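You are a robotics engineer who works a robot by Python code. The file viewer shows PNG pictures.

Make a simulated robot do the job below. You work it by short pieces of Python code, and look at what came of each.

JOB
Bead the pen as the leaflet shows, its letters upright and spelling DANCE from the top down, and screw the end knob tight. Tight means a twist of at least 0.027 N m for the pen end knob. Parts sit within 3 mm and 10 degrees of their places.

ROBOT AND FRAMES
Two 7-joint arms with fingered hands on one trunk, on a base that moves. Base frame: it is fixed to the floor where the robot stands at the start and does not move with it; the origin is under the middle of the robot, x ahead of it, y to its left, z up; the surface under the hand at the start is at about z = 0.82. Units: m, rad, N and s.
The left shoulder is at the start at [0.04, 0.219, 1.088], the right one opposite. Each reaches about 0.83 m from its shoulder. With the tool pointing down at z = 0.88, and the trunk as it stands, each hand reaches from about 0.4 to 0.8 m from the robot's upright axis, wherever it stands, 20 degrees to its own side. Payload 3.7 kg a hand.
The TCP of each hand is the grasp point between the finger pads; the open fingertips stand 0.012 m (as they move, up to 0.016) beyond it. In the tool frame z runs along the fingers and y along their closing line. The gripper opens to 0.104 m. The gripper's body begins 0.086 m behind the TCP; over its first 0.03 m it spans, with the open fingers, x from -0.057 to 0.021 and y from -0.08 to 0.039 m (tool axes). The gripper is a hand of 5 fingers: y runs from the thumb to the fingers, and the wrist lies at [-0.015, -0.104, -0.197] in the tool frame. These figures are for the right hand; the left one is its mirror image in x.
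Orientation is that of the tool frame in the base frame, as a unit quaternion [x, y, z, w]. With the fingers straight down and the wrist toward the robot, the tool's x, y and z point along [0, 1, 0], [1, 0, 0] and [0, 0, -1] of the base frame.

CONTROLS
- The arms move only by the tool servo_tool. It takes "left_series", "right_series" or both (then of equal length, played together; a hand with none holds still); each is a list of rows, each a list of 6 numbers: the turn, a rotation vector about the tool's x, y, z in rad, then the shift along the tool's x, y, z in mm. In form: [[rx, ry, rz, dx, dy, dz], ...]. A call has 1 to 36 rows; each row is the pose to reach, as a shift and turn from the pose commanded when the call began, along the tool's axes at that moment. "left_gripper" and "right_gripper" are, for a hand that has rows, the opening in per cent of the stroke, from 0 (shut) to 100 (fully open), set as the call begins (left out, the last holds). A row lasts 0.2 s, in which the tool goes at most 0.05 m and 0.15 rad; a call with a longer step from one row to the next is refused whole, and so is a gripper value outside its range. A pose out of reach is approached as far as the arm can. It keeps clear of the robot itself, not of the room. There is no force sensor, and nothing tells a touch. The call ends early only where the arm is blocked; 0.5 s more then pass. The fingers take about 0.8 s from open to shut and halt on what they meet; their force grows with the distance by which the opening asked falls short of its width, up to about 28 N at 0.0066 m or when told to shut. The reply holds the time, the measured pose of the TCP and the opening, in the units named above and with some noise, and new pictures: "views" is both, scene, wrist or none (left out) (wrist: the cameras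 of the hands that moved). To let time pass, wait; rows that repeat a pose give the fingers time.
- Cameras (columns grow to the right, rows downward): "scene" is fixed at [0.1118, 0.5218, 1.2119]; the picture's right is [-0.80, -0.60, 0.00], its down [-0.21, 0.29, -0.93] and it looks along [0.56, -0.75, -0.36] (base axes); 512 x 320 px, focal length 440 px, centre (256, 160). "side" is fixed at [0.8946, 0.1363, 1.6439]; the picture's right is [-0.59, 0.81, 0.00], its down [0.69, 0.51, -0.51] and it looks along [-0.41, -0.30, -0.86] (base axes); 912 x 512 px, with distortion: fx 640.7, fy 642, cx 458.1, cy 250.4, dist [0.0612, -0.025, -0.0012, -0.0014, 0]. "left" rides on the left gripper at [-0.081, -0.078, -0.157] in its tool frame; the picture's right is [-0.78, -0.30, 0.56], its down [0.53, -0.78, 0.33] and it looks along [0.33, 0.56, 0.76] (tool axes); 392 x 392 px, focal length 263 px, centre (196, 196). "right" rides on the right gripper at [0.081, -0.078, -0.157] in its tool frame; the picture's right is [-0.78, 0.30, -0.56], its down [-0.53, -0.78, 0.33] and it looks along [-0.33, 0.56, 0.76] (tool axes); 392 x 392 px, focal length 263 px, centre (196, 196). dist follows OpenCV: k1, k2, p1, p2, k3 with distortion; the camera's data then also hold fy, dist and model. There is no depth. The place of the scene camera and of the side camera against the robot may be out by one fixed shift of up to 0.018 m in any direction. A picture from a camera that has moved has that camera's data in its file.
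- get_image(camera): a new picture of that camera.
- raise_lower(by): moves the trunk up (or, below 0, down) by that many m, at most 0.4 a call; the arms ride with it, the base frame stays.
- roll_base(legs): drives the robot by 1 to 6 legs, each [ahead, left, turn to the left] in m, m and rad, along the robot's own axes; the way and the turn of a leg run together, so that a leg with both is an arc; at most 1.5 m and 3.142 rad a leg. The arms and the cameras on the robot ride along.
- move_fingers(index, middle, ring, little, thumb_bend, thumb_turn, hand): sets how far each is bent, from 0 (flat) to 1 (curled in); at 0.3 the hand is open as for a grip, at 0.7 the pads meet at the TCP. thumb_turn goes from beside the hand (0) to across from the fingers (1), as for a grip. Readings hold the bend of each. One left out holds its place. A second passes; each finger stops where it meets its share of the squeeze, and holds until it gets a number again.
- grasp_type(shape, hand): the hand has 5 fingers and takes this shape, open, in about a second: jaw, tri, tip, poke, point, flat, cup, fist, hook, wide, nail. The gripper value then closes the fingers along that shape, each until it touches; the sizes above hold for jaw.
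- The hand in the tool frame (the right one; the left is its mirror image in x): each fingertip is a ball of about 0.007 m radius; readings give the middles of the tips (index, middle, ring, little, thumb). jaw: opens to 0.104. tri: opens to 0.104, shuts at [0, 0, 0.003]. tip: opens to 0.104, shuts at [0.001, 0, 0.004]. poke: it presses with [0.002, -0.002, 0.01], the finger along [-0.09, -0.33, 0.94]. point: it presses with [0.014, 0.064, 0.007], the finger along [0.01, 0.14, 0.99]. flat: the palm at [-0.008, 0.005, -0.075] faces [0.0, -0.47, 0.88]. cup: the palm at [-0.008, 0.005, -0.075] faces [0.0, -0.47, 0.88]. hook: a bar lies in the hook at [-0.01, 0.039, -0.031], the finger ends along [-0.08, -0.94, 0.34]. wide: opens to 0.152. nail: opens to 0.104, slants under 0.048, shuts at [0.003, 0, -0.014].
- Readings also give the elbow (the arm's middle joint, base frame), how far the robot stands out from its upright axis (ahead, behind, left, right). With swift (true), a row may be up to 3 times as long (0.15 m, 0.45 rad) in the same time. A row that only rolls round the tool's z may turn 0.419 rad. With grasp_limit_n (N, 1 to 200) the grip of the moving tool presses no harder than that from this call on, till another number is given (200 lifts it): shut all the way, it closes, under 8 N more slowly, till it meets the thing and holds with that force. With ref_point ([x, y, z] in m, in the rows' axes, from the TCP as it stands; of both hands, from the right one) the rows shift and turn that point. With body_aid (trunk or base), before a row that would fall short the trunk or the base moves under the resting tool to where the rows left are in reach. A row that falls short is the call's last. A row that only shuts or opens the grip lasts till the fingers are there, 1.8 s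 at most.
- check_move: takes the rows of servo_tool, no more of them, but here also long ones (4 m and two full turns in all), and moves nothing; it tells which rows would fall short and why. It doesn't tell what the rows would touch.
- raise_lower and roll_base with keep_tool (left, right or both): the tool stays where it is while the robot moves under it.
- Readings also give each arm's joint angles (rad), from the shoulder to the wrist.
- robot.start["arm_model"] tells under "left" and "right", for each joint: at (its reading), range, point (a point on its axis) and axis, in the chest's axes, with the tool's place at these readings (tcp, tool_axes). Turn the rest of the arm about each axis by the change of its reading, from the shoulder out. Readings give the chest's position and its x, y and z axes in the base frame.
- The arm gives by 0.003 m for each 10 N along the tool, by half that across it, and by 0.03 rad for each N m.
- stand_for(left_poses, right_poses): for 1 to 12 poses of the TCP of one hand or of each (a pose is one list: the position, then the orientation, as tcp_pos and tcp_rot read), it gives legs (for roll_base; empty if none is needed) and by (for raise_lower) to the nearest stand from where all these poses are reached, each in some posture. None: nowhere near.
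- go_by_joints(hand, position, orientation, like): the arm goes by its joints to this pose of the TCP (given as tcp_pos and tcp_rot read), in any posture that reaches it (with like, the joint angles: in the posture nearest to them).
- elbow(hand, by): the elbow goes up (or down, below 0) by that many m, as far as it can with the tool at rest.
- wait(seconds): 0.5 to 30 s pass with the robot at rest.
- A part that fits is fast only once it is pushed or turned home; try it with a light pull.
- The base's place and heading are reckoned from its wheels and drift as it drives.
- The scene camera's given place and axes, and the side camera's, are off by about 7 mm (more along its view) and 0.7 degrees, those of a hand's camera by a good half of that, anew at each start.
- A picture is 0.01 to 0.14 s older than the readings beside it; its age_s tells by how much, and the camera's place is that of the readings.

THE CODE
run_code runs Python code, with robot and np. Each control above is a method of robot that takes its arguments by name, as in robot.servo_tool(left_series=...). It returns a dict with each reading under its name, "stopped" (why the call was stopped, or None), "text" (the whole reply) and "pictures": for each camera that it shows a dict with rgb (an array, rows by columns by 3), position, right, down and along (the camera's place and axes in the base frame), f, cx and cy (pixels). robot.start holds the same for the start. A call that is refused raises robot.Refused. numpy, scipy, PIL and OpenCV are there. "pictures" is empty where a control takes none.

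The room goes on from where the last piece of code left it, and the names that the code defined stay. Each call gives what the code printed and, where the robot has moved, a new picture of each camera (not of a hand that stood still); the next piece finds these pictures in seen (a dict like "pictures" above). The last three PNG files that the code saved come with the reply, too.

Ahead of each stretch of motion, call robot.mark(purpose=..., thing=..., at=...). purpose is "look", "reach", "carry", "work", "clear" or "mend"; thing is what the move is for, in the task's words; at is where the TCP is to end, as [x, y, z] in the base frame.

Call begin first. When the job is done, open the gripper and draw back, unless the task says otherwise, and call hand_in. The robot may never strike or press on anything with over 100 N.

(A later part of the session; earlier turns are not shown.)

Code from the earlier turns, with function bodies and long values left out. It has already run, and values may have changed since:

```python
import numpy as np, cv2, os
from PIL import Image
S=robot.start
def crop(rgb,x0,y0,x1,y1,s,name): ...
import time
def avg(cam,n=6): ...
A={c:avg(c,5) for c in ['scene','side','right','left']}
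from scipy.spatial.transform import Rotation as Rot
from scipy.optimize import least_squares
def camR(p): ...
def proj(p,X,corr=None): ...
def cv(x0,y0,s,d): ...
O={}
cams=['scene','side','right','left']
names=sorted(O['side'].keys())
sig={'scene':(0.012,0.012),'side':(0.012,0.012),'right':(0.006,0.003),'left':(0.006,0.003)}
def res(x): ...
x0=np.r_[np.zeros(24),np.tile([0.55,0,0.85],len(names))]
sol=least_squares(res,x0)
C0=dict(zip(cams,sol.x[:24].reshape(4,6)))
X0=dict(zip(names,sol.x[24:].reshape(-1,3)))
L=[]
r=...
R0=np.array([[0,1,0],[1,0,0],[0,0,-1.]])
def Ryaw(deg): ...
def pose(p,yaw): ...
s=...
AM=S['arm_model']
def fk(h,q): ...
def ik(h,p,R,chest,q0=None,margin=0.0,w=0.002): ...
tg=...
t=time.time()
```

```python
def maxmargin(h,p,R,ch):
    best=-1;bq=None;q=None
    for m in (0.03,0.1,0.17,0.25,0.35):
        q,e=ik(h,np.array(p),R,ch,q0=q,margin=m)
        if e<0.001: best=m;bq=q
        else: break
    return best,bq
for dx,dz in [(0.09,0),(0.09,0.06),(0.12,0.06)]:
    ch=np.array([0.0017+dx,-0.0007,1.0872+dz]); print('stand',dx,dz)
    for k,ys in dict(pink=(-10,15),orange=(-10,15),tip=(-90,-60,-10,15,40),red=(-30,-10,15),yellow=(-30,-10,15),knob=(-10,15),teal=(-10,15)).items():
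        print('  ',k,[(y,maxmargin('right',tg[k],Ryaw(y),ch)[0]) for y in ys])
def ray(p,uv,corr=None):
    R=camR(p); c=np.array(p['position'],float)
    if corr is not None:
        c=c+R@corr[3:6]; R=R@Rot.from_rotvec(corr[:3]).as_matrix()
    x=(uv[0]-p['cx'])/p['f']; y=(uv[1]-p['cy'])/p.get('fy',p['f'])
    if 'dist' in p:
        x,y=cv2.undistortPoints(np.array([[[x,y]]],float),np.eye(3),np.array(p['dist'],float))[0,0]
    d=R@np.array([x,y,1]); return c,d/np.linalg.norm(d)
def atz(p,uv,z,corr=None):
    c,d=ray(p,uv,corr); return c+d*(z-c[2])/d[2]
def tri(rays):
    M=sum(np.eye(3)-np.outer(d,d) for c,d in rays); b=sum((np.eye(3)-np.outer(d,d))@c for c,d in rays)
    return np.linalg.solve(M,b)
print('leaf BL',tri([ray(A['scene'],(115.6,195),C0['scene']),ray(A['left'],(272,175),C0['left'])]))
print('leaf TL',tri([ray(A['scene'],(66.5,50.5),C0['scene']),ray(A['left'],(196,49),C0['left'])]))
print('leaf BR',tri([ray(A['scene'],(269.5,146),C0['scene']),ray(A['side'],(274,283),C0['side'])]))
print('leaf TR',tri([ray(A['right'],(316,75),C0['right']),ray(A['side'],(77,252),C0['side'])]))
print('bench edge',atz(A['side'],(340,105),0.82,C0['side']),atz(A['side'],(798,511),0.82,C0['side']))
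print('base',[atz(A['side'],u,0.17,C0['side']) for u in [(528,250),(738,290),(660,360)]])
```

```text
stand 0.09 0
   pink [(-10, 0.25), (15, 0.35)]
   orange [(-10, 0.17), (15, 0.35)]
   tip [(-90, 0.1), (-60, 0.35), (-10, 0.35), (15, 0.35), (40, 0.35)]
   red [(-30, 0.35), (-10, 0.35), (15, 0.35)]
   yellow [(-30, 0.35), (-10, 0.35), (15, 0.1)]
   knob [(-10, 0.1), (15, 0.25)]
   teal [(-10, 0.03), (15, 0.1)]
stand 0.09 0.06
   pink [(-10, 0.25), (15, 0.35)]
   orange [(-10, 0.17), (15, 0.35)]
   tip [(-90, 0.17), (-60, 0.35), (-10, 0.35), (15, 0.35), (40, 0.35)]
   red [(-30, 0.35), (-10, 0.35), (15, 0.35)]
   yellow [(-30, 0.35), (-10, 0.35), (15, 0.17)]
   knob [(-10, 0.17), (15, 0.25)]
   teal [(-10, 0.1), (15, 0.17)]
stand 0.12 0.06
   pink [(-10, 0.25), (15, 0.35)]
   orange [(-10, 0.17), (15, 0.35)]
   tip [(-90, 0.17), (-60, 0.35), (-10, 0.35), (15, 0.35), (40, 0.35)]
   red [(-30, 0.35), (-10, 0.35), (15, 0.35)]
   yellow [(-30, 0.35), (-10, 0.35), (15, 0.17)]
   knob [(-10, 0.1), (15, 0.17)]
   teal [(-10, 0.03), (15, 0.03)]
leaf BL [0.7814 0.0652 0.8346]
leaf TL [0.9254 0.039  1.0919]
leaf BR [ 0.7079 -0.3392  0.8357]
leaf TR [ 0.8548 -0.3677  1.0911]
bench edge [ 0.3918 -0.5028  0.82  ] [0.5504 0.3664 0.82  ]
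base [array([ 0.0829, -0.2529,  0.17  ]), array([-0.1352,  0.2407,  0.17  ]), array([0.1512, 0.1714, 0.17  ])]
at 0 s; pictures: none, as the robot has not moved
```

```python
from PIL import ImageDraw
def warp(p,corr,org,e1,e2,half=0.015,n=240,interp=cv2.INTER_CUBIC):
    g=(np.arange(n)+0.5)/n*2*half-half
    U,V=np.meshgrid(g,g)
    X=np.array(org)+U.reshape(-1,1)*np.array(e1)+V.reshape(-1,1)*np.array(e2)
    uv=proj(p,X,corr).astype(np.float32)-0.5
    return cv2.remap(p['rgb'],uv[:,0].reshape(n,n),uv[:,1].reshape(n,n),interp)
def top(p,corr,org,half=0.015,n=240):  # x up, y left
    return warp(p,corr,org,[0,-1,0],[-1,0,0],half,n)
rows=[]
for c in ['side','right']:
    rows.append(np.hstack([top(A[c if not(k=='orange_t' and c=='right') else 'left'],C0[c if not(k=='orange_t' and c=='right') else 'left'],X0[k]) for k in ['blue_t','green_t','yellow_t','orange_t','red_t']]))
rows.append(np.hstack([top(A['side'],C0['side'],X0[k]) for k in ['sp1','sp2','teal','pink','knob']]))
Image.fromarray(np.vstack(rows)).save('a.png')
def front(p,corr,org,half=0.015,n=240):
    d=np.array(org)-p['position']; e1=np.array([d[1],-d[0],0]); e1/=np.linalg.norm(e1)
    return warp(p,corr,org,e1,[0,0,-1],half,n)
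rows=[np.hstack([front(A['scene'],C0['scene'],np.r_[X0[k][:2],0.845]) for k in ks]) for ks in (['blue_t','green_t','yellow_t','orange_t','red_t'],['sp1','sp2','teal','pink','knob'])]
Image.fromarray(np.vstack(rows)).save('b.png')
```

```text
at 0 s; pictures: a.png, b.png
```

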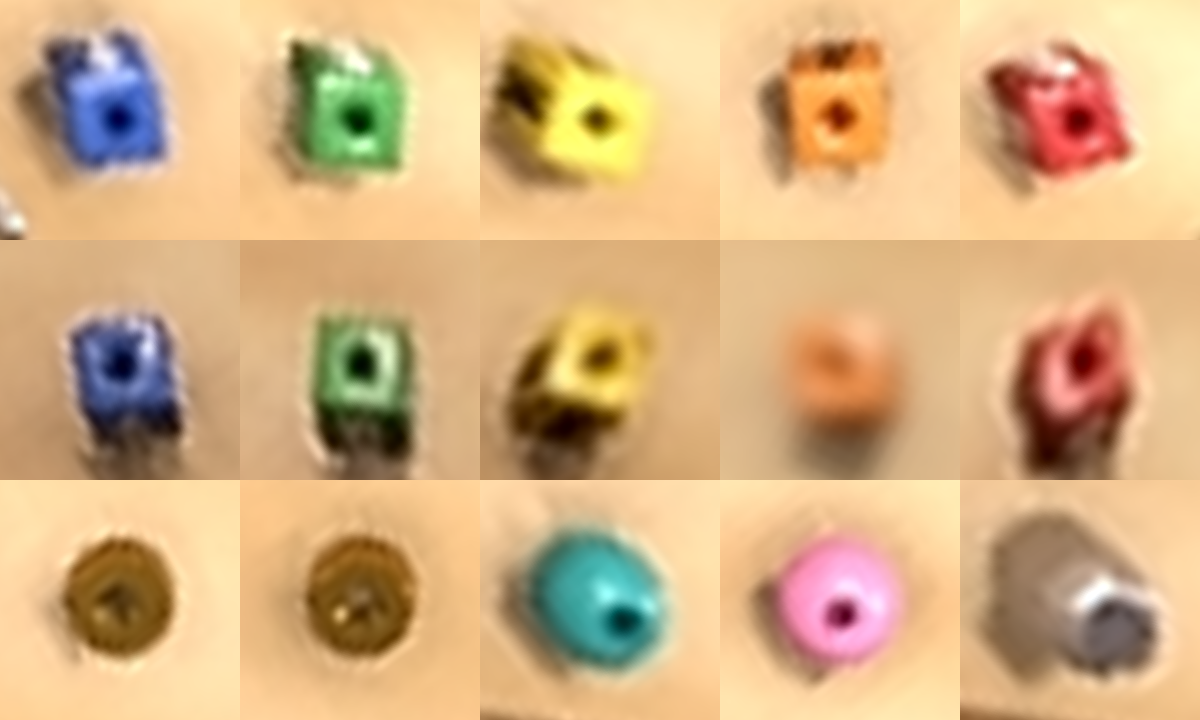

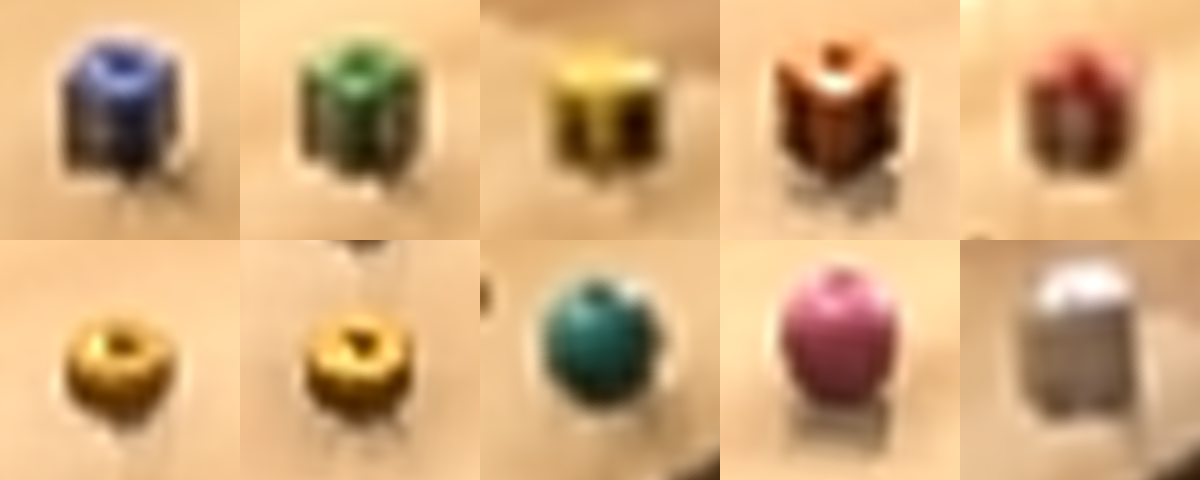

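```python
LOG=[]
def show(r,h='right'):
    print('t',r.get('time_s'),'stopped',r['stopped'])
    R=Rot.from_quat(r[h+'_tcp_rot']).as_matrix()
    e=Rot.from_matrix(R@R0.T).as_euler('xyz',degrees=True)
    print(h,np.array(r[h+'_tcp_pos']),'rpy',np.round(e,2),'w',r[h+'_width'],'q',r[h+'_joint angles'])
    print('  tips',r[h+'_fingertips'],'bend',r[h+'_bend'])
    print('  chest',r['chest position'],'base',r['robot x, y, heading'],'elbow',r[h+'_elbow'])
robot.mark(purpose='reach',thing='first gold spacer bead',at=[0.591,0.112,0.85])
r=robot.roll_base(legs=[[0.07,0,0]]); LOG.append(r); show(r); show(r,'left')
r=robot.grasp_type(shape='tip',hand='right'); LOG.append(r); show(r); show(r,'left')
print(r['text'])
```

```text
t 1.7 stopped None
right [ 0.5036 -0.2373  1.101 ] rpy [0.08 0.08 0.  ] w 0.1037 q [1.553, 0.867, -0.735, 2.019, -1.84, 2.0, -2.225]
  tips [[0.0064, 0.058, 0.0037], [-0.0109, 0.0583, 0.0043], [-0.0281, 0.0595, -0.0001], [-0.0428, 0.0571, -0.0192], [0.0004, -0.0596, 0.0024]] bend [0.3, 0.3, 0.3, 0.3, 0.3, 0.97]
  chest [0.0722, -0.0013, 1.0869] base [0.0658, -0.0005, -0.003] elbow [0.3283, -0.4531, 1.0989]
t 1.7 stopped None
left [0.6169 0.1036 1.1981] rpy [0.08 0.24 0.  ] w 0.1038 q [2.061, 0.389, -1.278, 1.271, -1.78, 1.749, -2.302]
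  tips [[-0.0065, 0.0579, 0.0025], [0.0112, 0.0595, 0.0045], [0.028, 0.0604, 0.0], [0.0432, 0.0574, -0.0197], [0.0003, -0.0588, 0.0016]] bend [0.3, 0.3, 0.3, 0.3, 0.3, 0.97]
  chest [0.0722, -0.0013, 1.0869] base [0.0658, -0.0005, -0.003] elbow [0.3714, 0.3232, 1.2332]
t 2.6 stopped None
right [ 0.5031 -0.2374  1.1012] rpy [ 0.08 -0.08 -0.  ] w 0.0976 q [1.553, 0.867, -0.735, 2.018, -1.841, 1.998, -2.227]
  tips [[-0.0007, 0.0579, 0.0018], [-0.0092, -0.0026, -0.0441], [-0.0263, -0.007, -0.0503], [-0.0365, -0.0094, -0.0556], [0.0004, -0.0596, 0.0024]] bend [0.31, 0.92, 0.92, 0.93, 0.3, 0.97]
  chest [0.07, -0.0005, 1.0884] base [0.0656, -0.0005, -0.003] elbow [0.3241, -0.4525, 1.0975]
t 2.6 stopped None
left [0.6157 0.1032 1.1972] rpy [0.08 0.08 0.  ] w 0.1038 q [2.061, 0.389, -1.278, 1.269, -1.782, 1.747, -2.302]
  tips [[-0.0065, 0.0579, 0.0025], [0.0112, 0.0595, 0.0045], [0.028, 0.0604, 0.0], [0.0432, 0.0574, -0.0197], [0.0003, -0.0588, 0.0016]] bend [0.3, 0.3, 0.3, 0.3, 0.3, 0.97]
  chest [0.07, -0.0005, 1.0884] base [0.0656, -0.0005, -0.003] elbow [0.3714, 0.3232, 1.2332]
time_s: 2.6
left_tcp_pos: [0.6157, 0.1032, 1.1972]
left_tcp_rot: [0.707, 0.707, 0.0, -0.001]
left_width: 0.1038
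left_shape: jaw
left_bend: [0.3, 0.3, 0.3, 0.3, 0.3, 0.97]
left_fingertips: [[-0.0065, 0.0579, 0.0025], [0.0112, 0.0595, 0.0045], [0.028, 0.0604, 0.0], [0.0432, 0.0574, -0.0197], [0.0003, -0.0588, 0.0016]]
left_joint angles: [2.061, 0.389, -1.278, 1.269, -1.782, 1.747, -2.302]
left_elbow: [0.3714, 0.3232, 1.2332]
right_tcp_pos: [0.5031, -0.2374, 1.1012]
right_tcp_rot: [0.707, 0.707, 0.001, 0.0]
right_width: 0.0976
right_shape: tip
right_bend: [0.31, 0.92, 0.92, 0.93, 0.3, 0.97]
right_fingertips: [[-0.0007, 0.0579, 0.0018], [-0.0092, -0.0026, -0.0441], [-0.0263, -0.007, -0.0503], [-0.0365, -0.0094, -0.0556], [0.0004, -0.0596, 0.0024]]
right_joint angles: [1.553, 0.867, -0.735, 2.018, -1.841, 1.998, -2.227]
right_elbow: [0.3241, -0.4525, 1.0975]
trunk travel left (down, up): [-0.325, 0.146]
robot x, y, heading: [0.0656, -0.0005, -0.003]
stands out: [0.623, 0.386, 0.396, 0.532]
chest position: [0.07, -0.0005, 1.0884]
chest axes: [[1.0, 0.0, -0.0019], [0.0, 1.0, 0.0008], [0.0019, -0.0008, 1.0]]
at 3 s; pictures: scene, right, left, side
```

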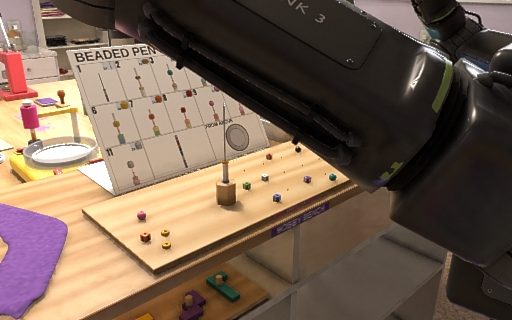

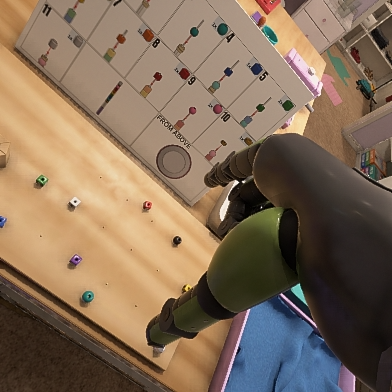

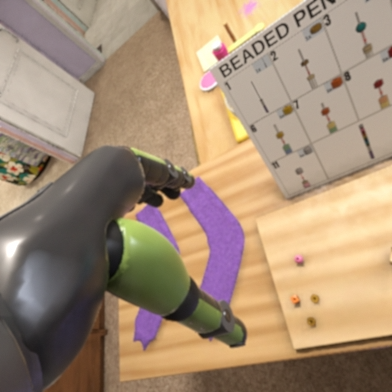

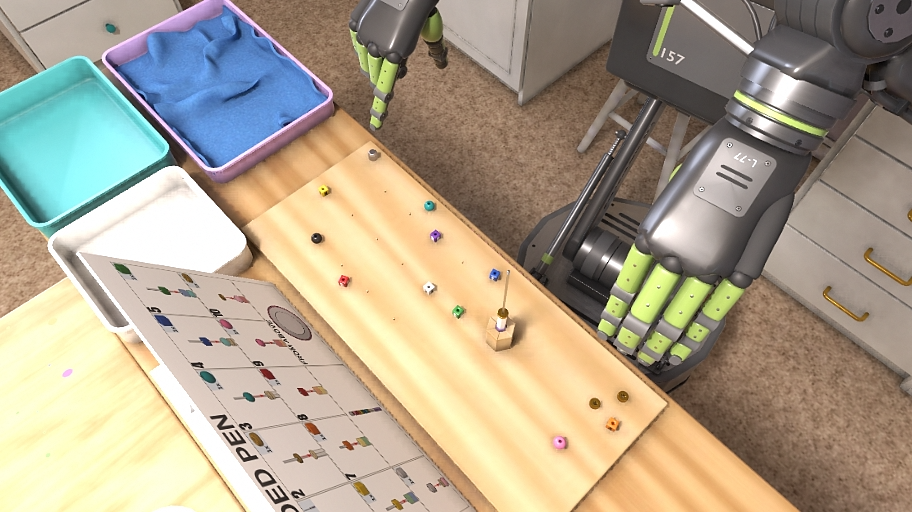

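```python
from scipy.spatial.transform import Slerp
CMD={'right':[np.array([0.5035,-0.2372,1.101]),R0.copy()],'left':[np.array([0.616,0.103,1.198]),R0.copy()]}
def path(h,wps,step=0.04,astep=0.13,n=None,blend=0.03,ease=True):
    """wps: list of (pos,R). returns list of (pos,R) rows along a corner-rounded, eased path"""
    Ps=[CMD[h][0]]+[np.array(w[0],float) for w in wps]; Rs=[CMD[h][1]]+[w[1] for w in wps]
    seg=[max(np.linalg.norm(Ps[i+1]-Ps[i]),Rot.from_matrix(Rs[i].T@Rs[i+1]).magnitude()*step/astep,1e-6) for i in range(len(wps))]
    s=np.r_[0,np.cumsum(seg)]; Lt=s[-1]
    g=np.linspace(0,Lt,600); Pp=np.array([np.interp(g,s,np.array(Ps)[:,k]) for k in range(3)]).T
    k=int(min(blend,Lt/3)/Lt*600/2)
    if k>0 and len(wps)>1:
        pad=np.vstack([2*Pp[0]-Pp[k:0:-1],Pp,2*Pp[-1]-Pp[-2:-k-2:-1]])
        Pp=np.array([np.convolve(pad[:,j],np.ones(2*k+1)/(2*k+1),'valid') for j in range(3)]).T
    sl=Slerp(s,Rot.from_matrix(np.array(Rs)))
    if n is None: n=max(1,int(np.ceil(Lt/step))+(2 if ease and Lt>step*0.5 else 0))
    w=np.ones(n)
    if ease and n>=3:
        w[0]=0.5; w[-1]=0.33
        if n>=5: w[-2]=0.7
    u=np.cumsum(w)/w.sum()*Lt
    return [(np.array([np.interp(x,g,Pp[:,j]) for j in range(3)]),sl(min(x,Lt)).as_matrix()) for x in u]
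def torows(h,pts):
    p0,Rc=CMD[h]
    return [list(map(float,np.r_[Rot.from_matrix(Rc.T@R).as_rotvec(),Rc.T@(p-p0)*1000])) for p,R in pts]
def run(right=None,left=None,rg=None,lg=None,quiet=False,**kw):
    a={}
    if right is not None: a['right_series']=torows('right',right)
    if left is not None: a['left_series']=torows('left',left)
    if rg is not None: a['right_gripper']=rg
    if lg is not None: a['left_gripper']=lg
    r=robot.servo_tool(**a,**kw)
    for h,pts in (('right',right),('left',left)):
        if pts is not None:
            CMD[h]=[pts[-1][0].copy(),pts[-1][1].copy()]
            if not quiet: show(r,h); print('  meas-cmd mm',np.round((np.array(r[h+'_tcp_pos'])-CMD[h][0])*1000,1))
    r['cmd']={h:[c[0].copy(),c[1].copy()] for h,c in CMD.items()}
    LOG.append(r)
    if r['stopped']: print('STOPPED',r['text'])
    return r
def check(right=None,left=None):
    a={}
    if right is not None: a['right_series']=torows('right',right)
    if left is not None: a['left_series']=torows('left',left)
    return robot.check_move(**a)['text']
RT=Ryaw(-10)
pl=path('left',[([0.58,0.30,1.14],Ryaw(5)),([0.52,0.46,1.0],Ryaw(10))],n=13,blend=0.1)
pr=path('right',[([0.585,-0.05,1.07],RT)],n=13)
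print(check(pr,pl))
print(check(path('right',[([0.585,-0.05,1.07],RT),([0.59,0.07,1.06],RT),([0.591,0.112,0.95],RT),([0.591,0.112,0.85],RT)])))
```

```text
every row is in reach
left fingertips at the last pose, as now bent (base frame): [[0.577, 0.466, 0.998], [0.575, 0.483, 0.998], [0.573, 0.5, 1.002], [0.567, 0.514, 1.021], [0.46, 0.452, 1.0]]
right fingertips at the last pose, as now bent (base frame): [[0.642, -0.059, 1.069], [0.58, -0.057, 1.118], [0.574, -0.073, 1.126], [0.571, -0.083, 1.133], [0.526, -0.039, 1.069]]
every row is in reach
right fingertips at the last pose, as now bent (base frame): [[0.647, 0.103, 0.849], [0.586, 0.105, 0.898], [0.579, 0.09, 0.906], [0.576, 0.079, 0.913], [0.531, 0.124, 0.849]]
at 5 s; pictures: scene, side
```

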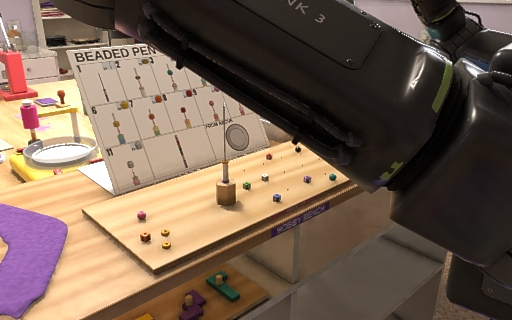

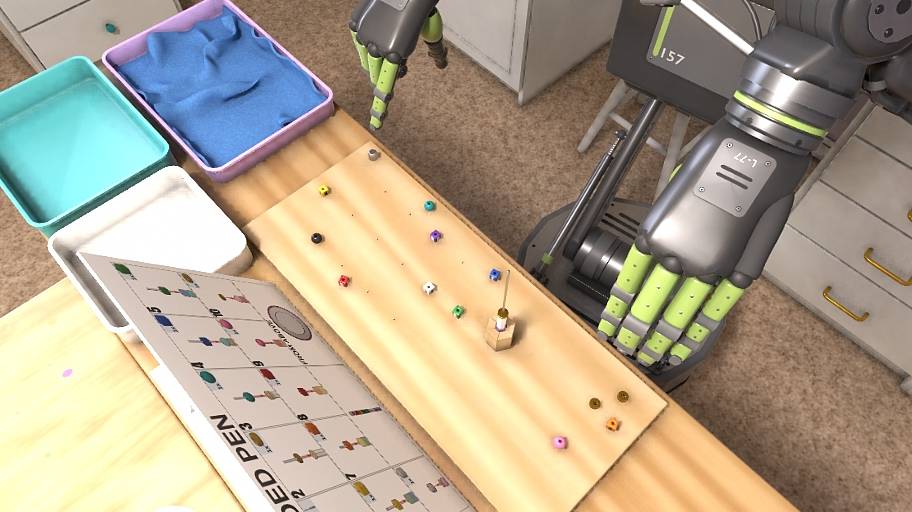

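```python
V={}
V['r1']=avg('right',3); V['r1']['cmd']=[c.copy() for c in CMD['right']]
robot.mark(purpose='reach',thing='first gold spacer bead',at=[0.591,0.112,0.85])
r=run(pr,pl,rg=28)
V['r2']=avg('right',4); V['r2']['cmd']=[c.copy() for c in CMD['right']]
crop(V['r2']['rgb'],100,130,330,360,5,'a.png')
```

```text
t 10.8 stopped None
right [ 0.5847 -0.0469  1.0706] rpy [-0.03  0.32 -9.98] w 0.0273 q [1.854, 0.363, -1.346, 1.639, -1.93, 1.78, -1.787]
  tips [[0.0005, 0.0209, 0.0036], [-0.0089, -0.0035, -0.047], [-0.0249, -0.0073, -0.0546], [-0.037, -0.0077, -0.0622], [-0.0001, -0.0217, 0.0032]] bend [0.58, 0.93, 0.95, 0.96, 0.59, 1.0]
  chest [0.0704, 0.0023, 1.0886] base [0.0656, -0.0005, -0.003] elbow [0.3987, -0.3151, 1.1783]
  meas-cmd mm [-0.3  3.1  0.6]
t 10.8 stopped None
left [0.5184 0.461  1.0004] rpy [0.35 0.3  9.82] w 0.1038 q [1.655, 1.501, -1.29, 1.845, -1.784, 1.363, -2.632]
  tips [[-0.0065, 0.0579, 0.0025], [0.0112, 0.0595, 0.0045], [0.028, 0.0604, 0.0], [0.0432, 0.0574, -0.0197], [0.0003, -0.0588, 0.0016]] bend [0.3, 0.3, 0.3, 0.3, 0.3, 0.97]
  chest [0.0704, 0.0023, 1.0886] base [0.0656, -0.0005, -0.003] elbow [0.151, 0.5385, 1.0998]
  meas-cmd mm [-1.6  1.   0.4]
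at 11 s; pictures: scene, right, left, side, a.png
```

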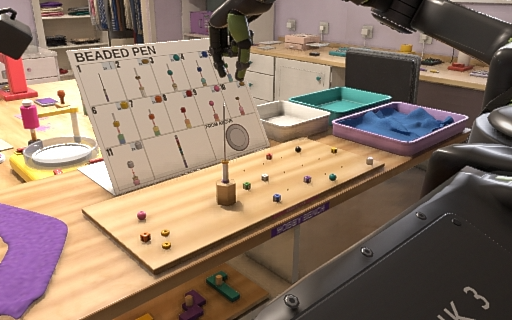

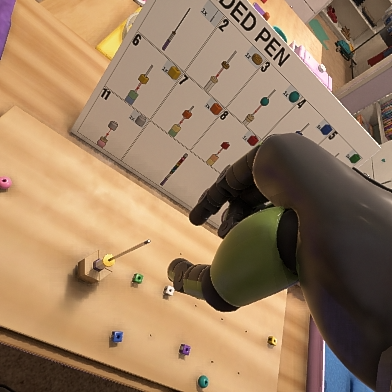

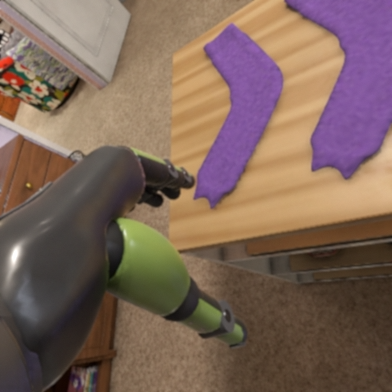

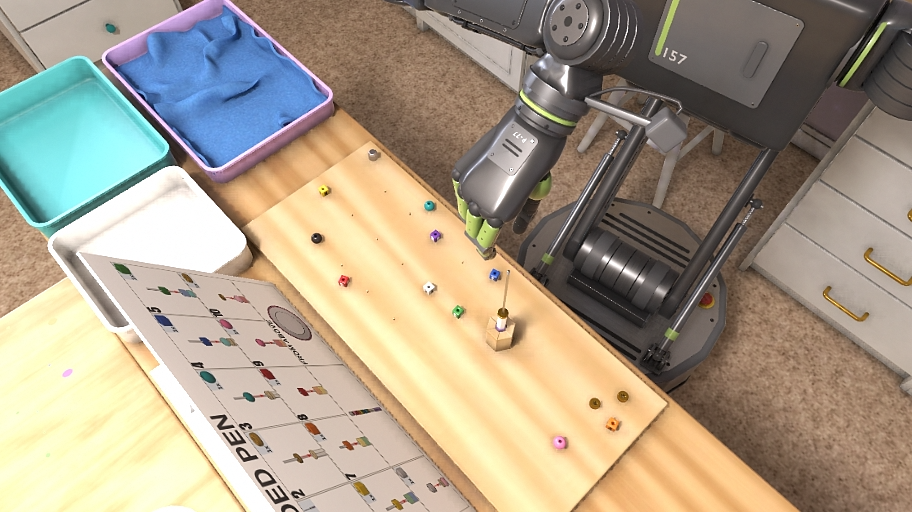

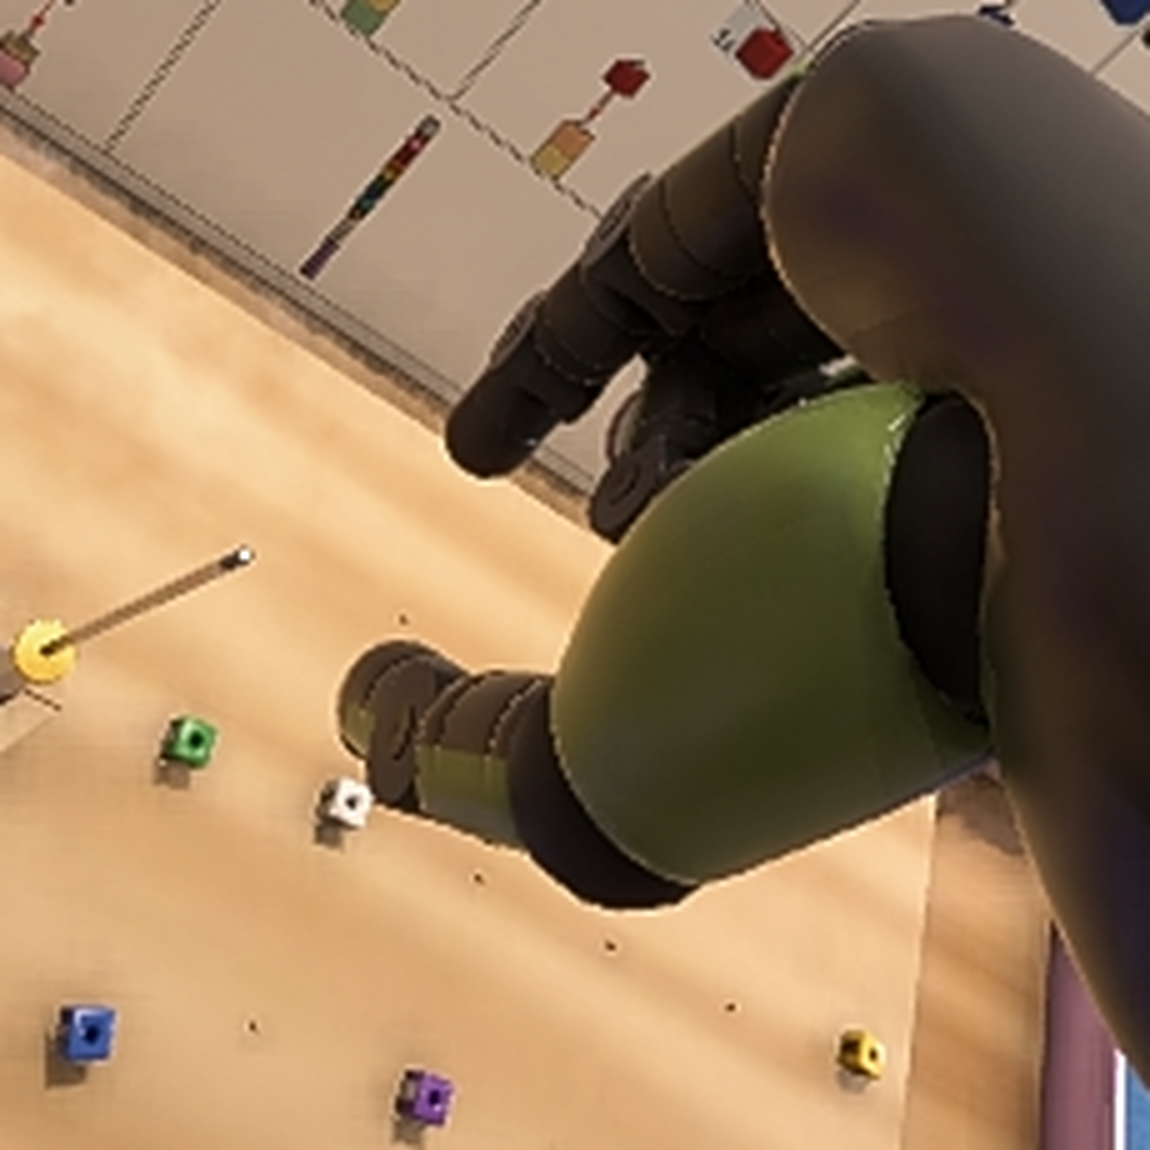

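```python
def snap(name,n=4,cam='right'):
    p=avg(cam,n); p['cmd']=[c.copy() for c in CMD['right']]; p['r']=LOG[-1]; V[name]=p; return p
r=run(path('right',[([0.59,0.085,1.06],RT),([0.591,0.109,0.98],RT),([0.591,0.109,0.885],RT)],blend=0.07))
p=snap('r3')
crop(p['rgb'],70,170,250,350,6,'a.png')
```

```text
t 13.8 stopped None
right [0.5913 0.1105 0.8852] rpy [-0.01  0.16 -9.98] w 0.0273 q [1.635, -0.077, -1.656, 1.356, -2.131, 1.527, -1.499]
  tips [[0.0005, 0.0209, 0.0036], [-0.0089, -0.0035, -0.047], [-0.0249, -0.0073, -0.0546], [-0.037, -0.0077, -0.0622], [-0.0001, -0.0217, 0.0032]] bend [0.58, 0.93, 0.95, 0.96, 0.59, 1.0]
  chest [0.0702, 0.0029, 1.0843] base [0.0656, -0.0005, -0.003] elbow [0.4232, -0.1732, 1.1067]
  meas-cmd mm [0.3 1.5 0.2]
at 14 s; pictures: scene, right, side, a.png
```

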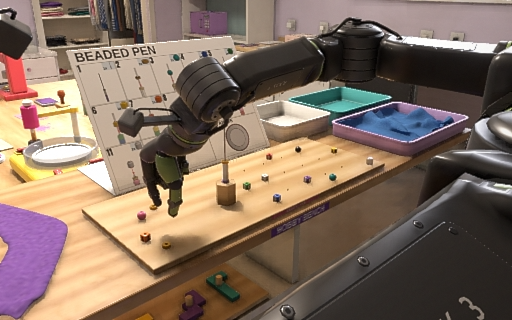

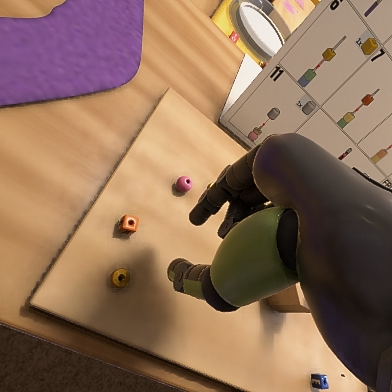

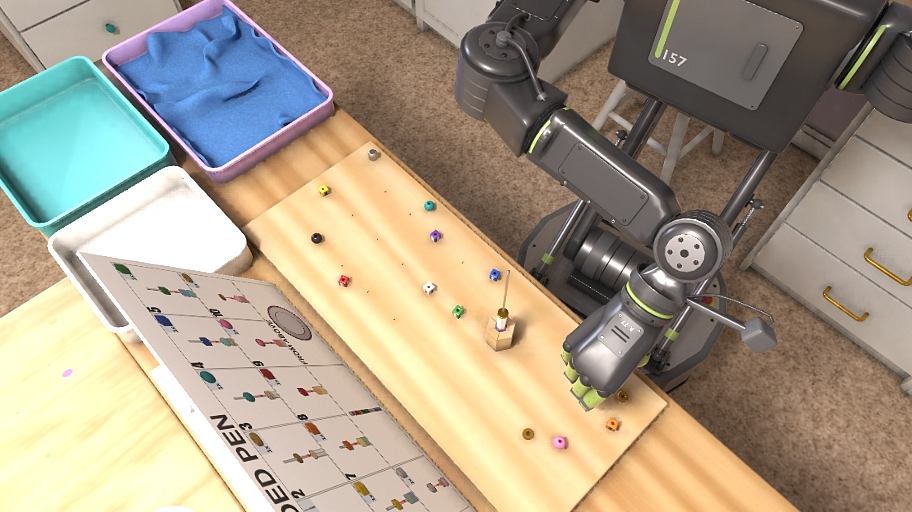

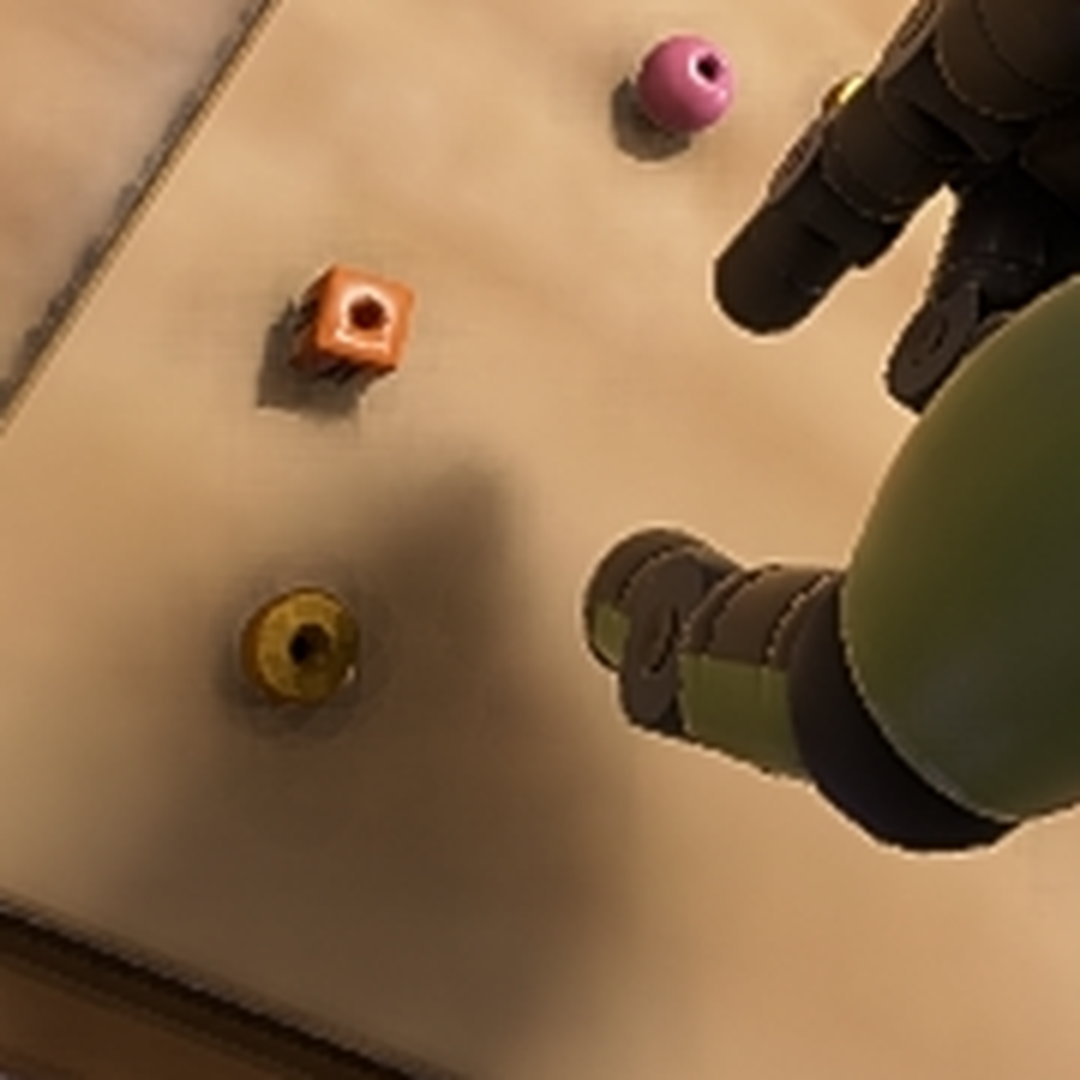

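```python
s1=avg('side',2); time.sleep(0.5); s2=avg('side',2); sc=avg('scene',3)
V['side3']=s2; V['scene3']=sc
print('diff',np.abs(s1['rgb'][420:450,515:545].astype(float)-s2['rgb'][420:450,515:545]).mean())
def tile(ims,name,cols=None):
    ims=[np.array(i) for i in ims]; cols=cols or len(ims)
    H=max(i.shape[0] for i in ims); W=max(i.shape[1] for i in ims)
    rows=-(-len(ims)//cols); out=np.zeros((H*rows,W*cols,3),np.uint8)
    for k,i in enumerate(ims): out[(k//cols)*H:(k//cols)*H+i.shape[0],(k%cols)*W:(k%cols)*W+i.shape[1]]=i
    Image.fromarray(out).save(name)
def cr(p,x0,y0,w,h,s):
    im=Image.fromarray(p['rgb']).crop((x0,y0,x0+w,y0+h)); return im.resize((int(w*s),int(h*s)),Image.BICUBIC)
tile([cr(s2,510,370,140,90,5),cr(sc,120,185,80,70,7)],'a.png')
tile([cr(V['r3'],110,205,40,40,10),cr(V['r3'],100,258,40,40,10),cr(V['r3'],300,352,40,40,10),cr(V['r3'],165,165,40,40,10),cr(V['r3'],10,285,40,40,10),cr(V['r3'],150,70,40,40,10)],'b.png',3)
print(atz(s2,(528,434),0.843,C0['side']))
print([np.round(x[0],3) for x in [(np.array(l['right_tcp_pos']),) for l in LOG]])
```

```text
diff 0.5651851851851852
[0.6729 0.0658 0.843 ]
[array([ 0.504, -0.237,  1.101]), array([ 0.503, -0.237,  1.101]), array([ 0.585, -0.047,  1.071]), array([0.591, 0.11 , 0.885])]
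at 14 s; pictures: a.png, b.png
```

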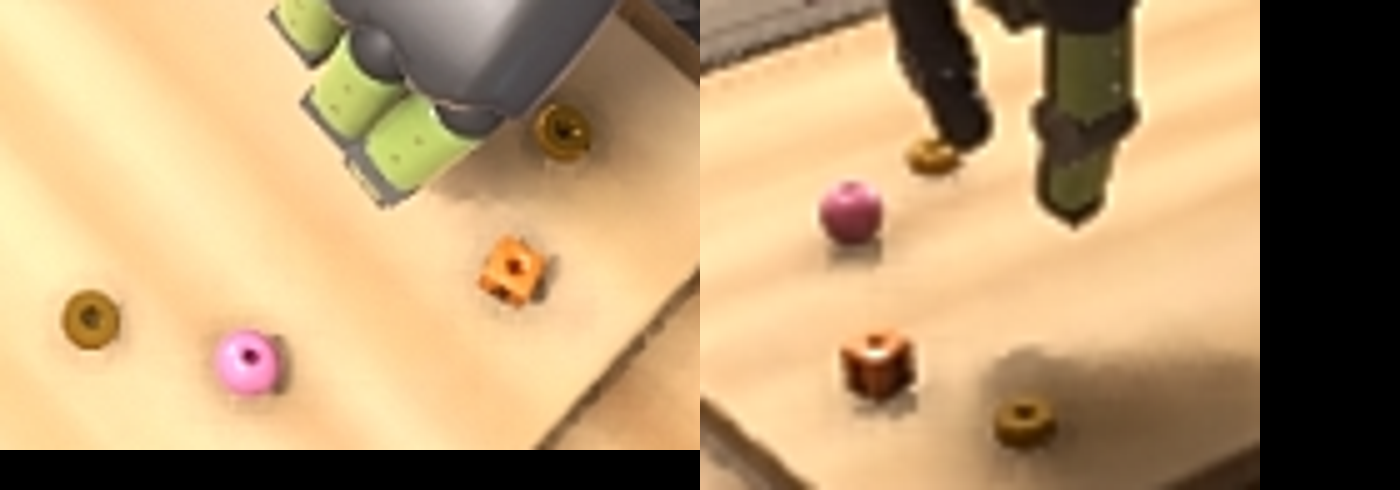

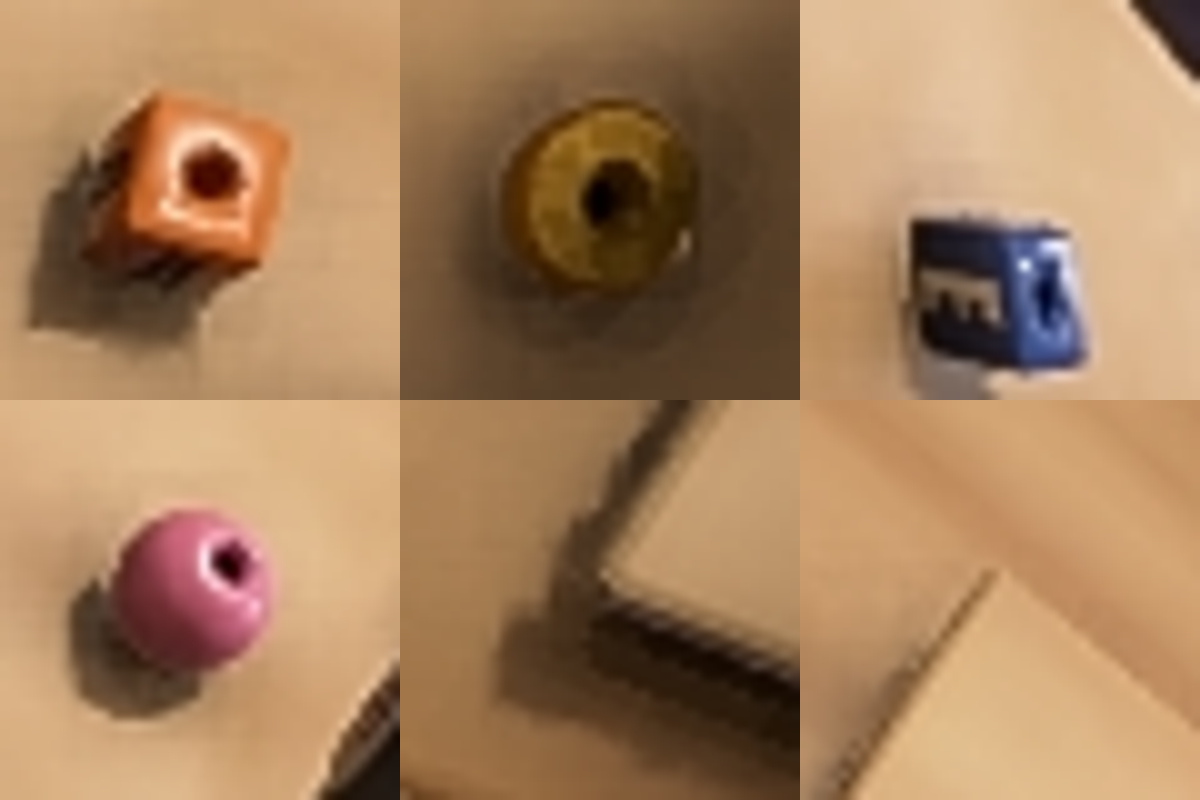

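```python
def darkspot(p,uv,rad=3.0,it=3,bright=False):
    g=p['rgb'].astype(float).max(2) if not bright else -p['rgb'].astype(float).mean(2)
    u,v=uv
    for _ in range(it):
        x0=int(u-rad-2); y0=int(v-rad-2); n=int(2*rad+5)
        if x0<0 or y0<0 or x0+n>g.shape[1] or y0+n>g.shape[0]: return np.array([u,v])
        w=g[y0:y0+n,x0:x0+n]; yy,xx=np.mgrid[y0:y0+n,x0:x0+n]+0.5
        m=np.hypot(xx-u,yy-v)<=rad
        thr=0.5*(np.percentile(w[m],80)+w[m].min())+0.15*(np.percentile(w[m],80)-w[m].min())
        k=np.clip(thr-w,0,None)*m
        u=(k*xx).sum()/k.sum(); v=(k*yy).sum()/k.sum()
    return np.array([u,v])
VW={'scene':A['scene'],'side':A['side'],'right':A['right'],'left':A['left'],'r1':V['r1'],'r2':V['r2'],'r3':V['r3']}
O['r2']=cv(100,130,5,dict(tip=(243,556),collar=(46,650),green_t=(196,740),white_t=(351,803),blue_t=(91,1033),purple_t=(434,1097),yellow_t=(872,1055),p1=(403,619),p4=(478,877),p5=(610,946),p6=(730,1007),p7=(252,1026)))
O['r3']={**cv(110,205,10,dict(orange_t=(213,172))),**cv(100,258,10,dict(sp2=(200,198))),**cv(300,352,10,dict(blue_t=(252,297))),**cv(165,165,10,dict(pink=(194,189))),**cv(10,285,10,dict(cL=(202,185)))}
O['r1']={}
for k,uv in dict(green_t=(42,180),white_t=(75,202),purple_t=(77,259),red_t=(148,205)).items(): O['r1'][k]=tuple(darkspot(V['r1'],uv,2.5))
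for k in ['p1','p2','p3','p4','p5','p6','p7','p8','p9']:
    uv=proj(V['r1'],X0[k],C0['right'])+ (np.array(O['r1']['white_t'])-proj(V['r1'],X0['white_t'],C0['right']))
    O['r1'][k]=tuple(darkspot(V['r1'],uv,2.0))
def BA(VW,O,hand,verbose=True,extra=None):
    names=sorted({k for v in O.values() for k in v}); views=list(O.keys())
    ni={k:i for i,k in enumerate(names)}
    def unpack(x):
        C=x[:24].reshape(4,6); D=x[24:24+6*len(hand)].reshape(-1,6); od=x[24+6*len(hand):27+6*len(hand)]; X=x[27+6*len(hand):].reshape(-1,3); return C,D,od,X
    def res(x,det=False):
        C,D,od,X=unpack(x); r=[]; dd={}
        for v in views:
            ks=list(O[v].keys()); Xv=X[[ni[k] for k in ks]]
            if v in cams: corr=C[cams.index(v)]
            else: corr=C[2].copy()
            if v in ('right','left'):
                Xv=Xv@Rot.from_rotvec([0,0,od[2]]).as_matrix().T+np.r_[od[:2],0]
            if v in hand:
                d=D[hand.index(v)]; c0=np.array(VW[v]['position'])+0.19*np.array(VW[v]['along'])
                Xv=(Xv-c0-d[3:])@Rot.from_rotvec(d[:3]).as_matrix()+c0
            e=proj(VW[v],Xv,corr)-np.array([O[v][k] for k in ks]); dd[v]=dict(zip(ks,np.round(e,1).tolist()))
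            r+=list(e.ravel()/0.25)
        for i,c in enumerate(cams): r+=list(C[i,:3]/sig[c][0])+list(C[i,3:]/sig[c][1])
        r+=list((D[:,:3]/0.002).ravel())+list((D[:,3:]/0.0006).ravel())+list(od/[0.003,0.003,0.004])
        pz=X[[ni['p%d'%i] for i in range(1,10)],2]; r+=list((pz-pz.mean())/0.0002)
        cz=X[[ni[k] for k in names if k.endswith('_t') and k[:-2] in('blue','green','red','white','purple','yellow','orange')],2]; r+=list((cz-cz.mean())/0.0002)
        r+=list((X[ni['tip'],:2]-X[ni['collar'],:2])/0.0007)
        r+=[(X[ni['sp1'],2]-X[ni['sp2'],2])/0.0005]
        return dd if det else np.array(r)
    x0=np.r_[np.concatenate([C0[c] for c in cams]),np.zeros(6*len(hand)+3),np.concatenate([X0.get(k,[0.58,0,0.9]) for k in names])]
    s=least_squares(res,x0,loss='soft_l1',f_scale=2,x_scale=0.001)
    C,D,od,X=unpack(s.x)
    if verbose:
        print('cost',s.cost,'od',od); print(C); print(dict(zip(hand,D)))
        for v,d in res(s.x,True).items(): print(v,{k:e for k,e in d.items() if max(map(abs,e))>0.35})
    return dict(zip(cams,C)),dict(zip(names,X)),dict(zip(hand,D))
C1,X1,D1=BA(VW,O,['right','r1','r2','r3'])
for k in X1: print(k,X1[k],end='; ')
```

```text
cost 41.076454410880146 od [0.0017 0.0001 0.0002]
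[[-0.0104 -0.0029 -0.0065  0.0041  0.0032 -0.0018]
 [ 0.0024 -0.0027 -0.0005 -0.012  -0.0028  0.0002]
 [ 0.0047  0.0046  0.0052  0.0009  0.0051  0.0037]
 [ 0.0024 -0.0014  0.0064 -0.0061 -0.0003 -0.001 ]]
{'right': array([-0.0005,  0.0002,  0.0008, -0.0001, -0.0001, -0.    ]), 'r1': array([ 0.0002, -0.0013, -0.0017,  0.0005, -0.    ,  0.0002]), 'r2': array([-0.0003,  0.0004,  0.0004, -0.0006,  0.0003, -0.0003]), 'r3': array([ 0.0008, -0.0005,  0.0004,  0.0001, -0.0002, -0.    ])}
side {'p5': [-0.5, -0.2]}
scene {'collar': [-0.1, -0.5]}
right {}
left {'cL': [-1.1, 0.3]}
r2 {}
r3 {}
r1 {'p7': [0.0, -0.4]}
black [ 0.6232 -0.3398  0.8409]; blue_t [ 0.5177 -0.0943  0.845 ]; cL [0.5354 0.1884 0.8319]; cR [ 0.4291 -0.4031  0.8304]; collar [ 0.5915 -0.0343  0.9156]; green_t [ 0.5954 -0.1022  0.8449]; knob [ 0.4543 -0.3747  0.8407]; orange_t [0.6048 0.1452 0.845 ]; p1 [ 0.6541 -0.168   0.8346]; p2 [ 0.6438 -0.2255  0.8346]; p3 [ 0.6333 -0.2827  0.8347]; p4 [ 0.5799 -0.2136  0.8346]; p5 [ 0.5691 -0.2709  0.8346]; p6 [ 0.5589 -0.3279  0.8347]; p7 [ 0.5257 -0.1447  0.8346]; p8 [ 0.5049 -0.2593  0.8347]; p9 [ 0.4948 -0.3163  0.8347]; pink [0.6634 0.1043 0.8403]; purple_t [ 0.516  -0.2023  0.845 ]; red_t [ 0.6531 -0.2607  0.845 ]; sp1 [0.5933 0.1146 0.8364]; sp2 [0.5637 0.1389 0.8365]; teal [ 0.4789 -0.2424  0.8405]; tip [ 0.5915 -0.0346  1.0224]; white_t [ 0.5903 -0.1565  0.845 ]; yellow_t [ 0.5533 -0.3906  0.845 ];
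at 14 s; pictures: none, as the robot has not moved
```

```python
def toolpose(r,h='right'):
    return np.array(r[h+'_tcp_pos']),Rot.from_quat(r[h+'_tcp_rot']).as_matrix()
def overlay(p,corr,x0,y0,w,h,s,balls=(),pts=(),lines=()):
    im=cr(p,x0,y0,w,h,s); d=ImageDraw.Draw(im)
    f=lambda X:(proj(p,np.array(X,float),corr)-[x0,y0])*s
    for X,rad,col in balls:
        c=np.array(p['position']); c=c+camR(p)@corr[3:6]
        v=np.array(X)-c; v/=np.linalg.norm(v); a=np.cross(v,[0,0,1]); a/=np.linalg.norm(a); b=np.cross(v,a)
        q=[tuple(f(np.array(X)+rad*(np.cos(t)*a+np.sin(t)*b))) for t in np.linspace(0,2*np.pi,40)]
        d.line(q,fill=col,width=1)
    for X,col in pts:
        u=f(X); d.line([(u[0]-5,u[1]),(u[0]+5,u[1])],fill=col); d.line([(u[0],u[1]-5),(u[0],u[1]+5)],fill=col)
    for Ls,col in lines:
        d.line([tuple(f(X)) for X in Ls],fill=col,width=1)
    return im
def tipsw(r):
    p,R=toolpose(r); T=np.array(r['right_fingertips']); return [p+R@T[i] for i in (0,4)]
for n,rr in (('r1',LOG[1]),('r2',LOG[2]),('r3',LOG[3])):
    p,R=toolpose(rr); print(n,R.T@(V[n]['position']-p),R.T@V[n]['along'],R.T@V[n]['right'])
b3=[(X,0.007,'cyan') for X in tipsw(LOG[3])]; b1=[(X,0.007,'cyan') for X in tipsw(LOG[1])]
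tile([overlay(V['r3'],C1['right'],160,195,60,90,6,b3),overlay(V['r1'],C1['right'],195,150,60,50,6,b1),overlay(V['r1'],C1['right'],135,305,60,50,6,b1),overlay(V['scene3'],C1['scene'],140,185,45,45,8,b3)],'a.png')
```

```text
r1 [ 0.0816 -0.0762 -0.1575] [-0.3344  0.5534  0.7627] [-0.775   0.2991 -0.5568]
r2 [ 0.0811 -0.0757 -0.1575] [-0.3348  0.5564  0.7604] [-0.7754  0.2959 -0.558 ]
r3 [ 0.0824 -0.0772 -0.157 ] [-0.3339  0.5561  0.761 ] [-0.7761  0.2959 -0.5567]
at 14 s; pictures: a.png
```

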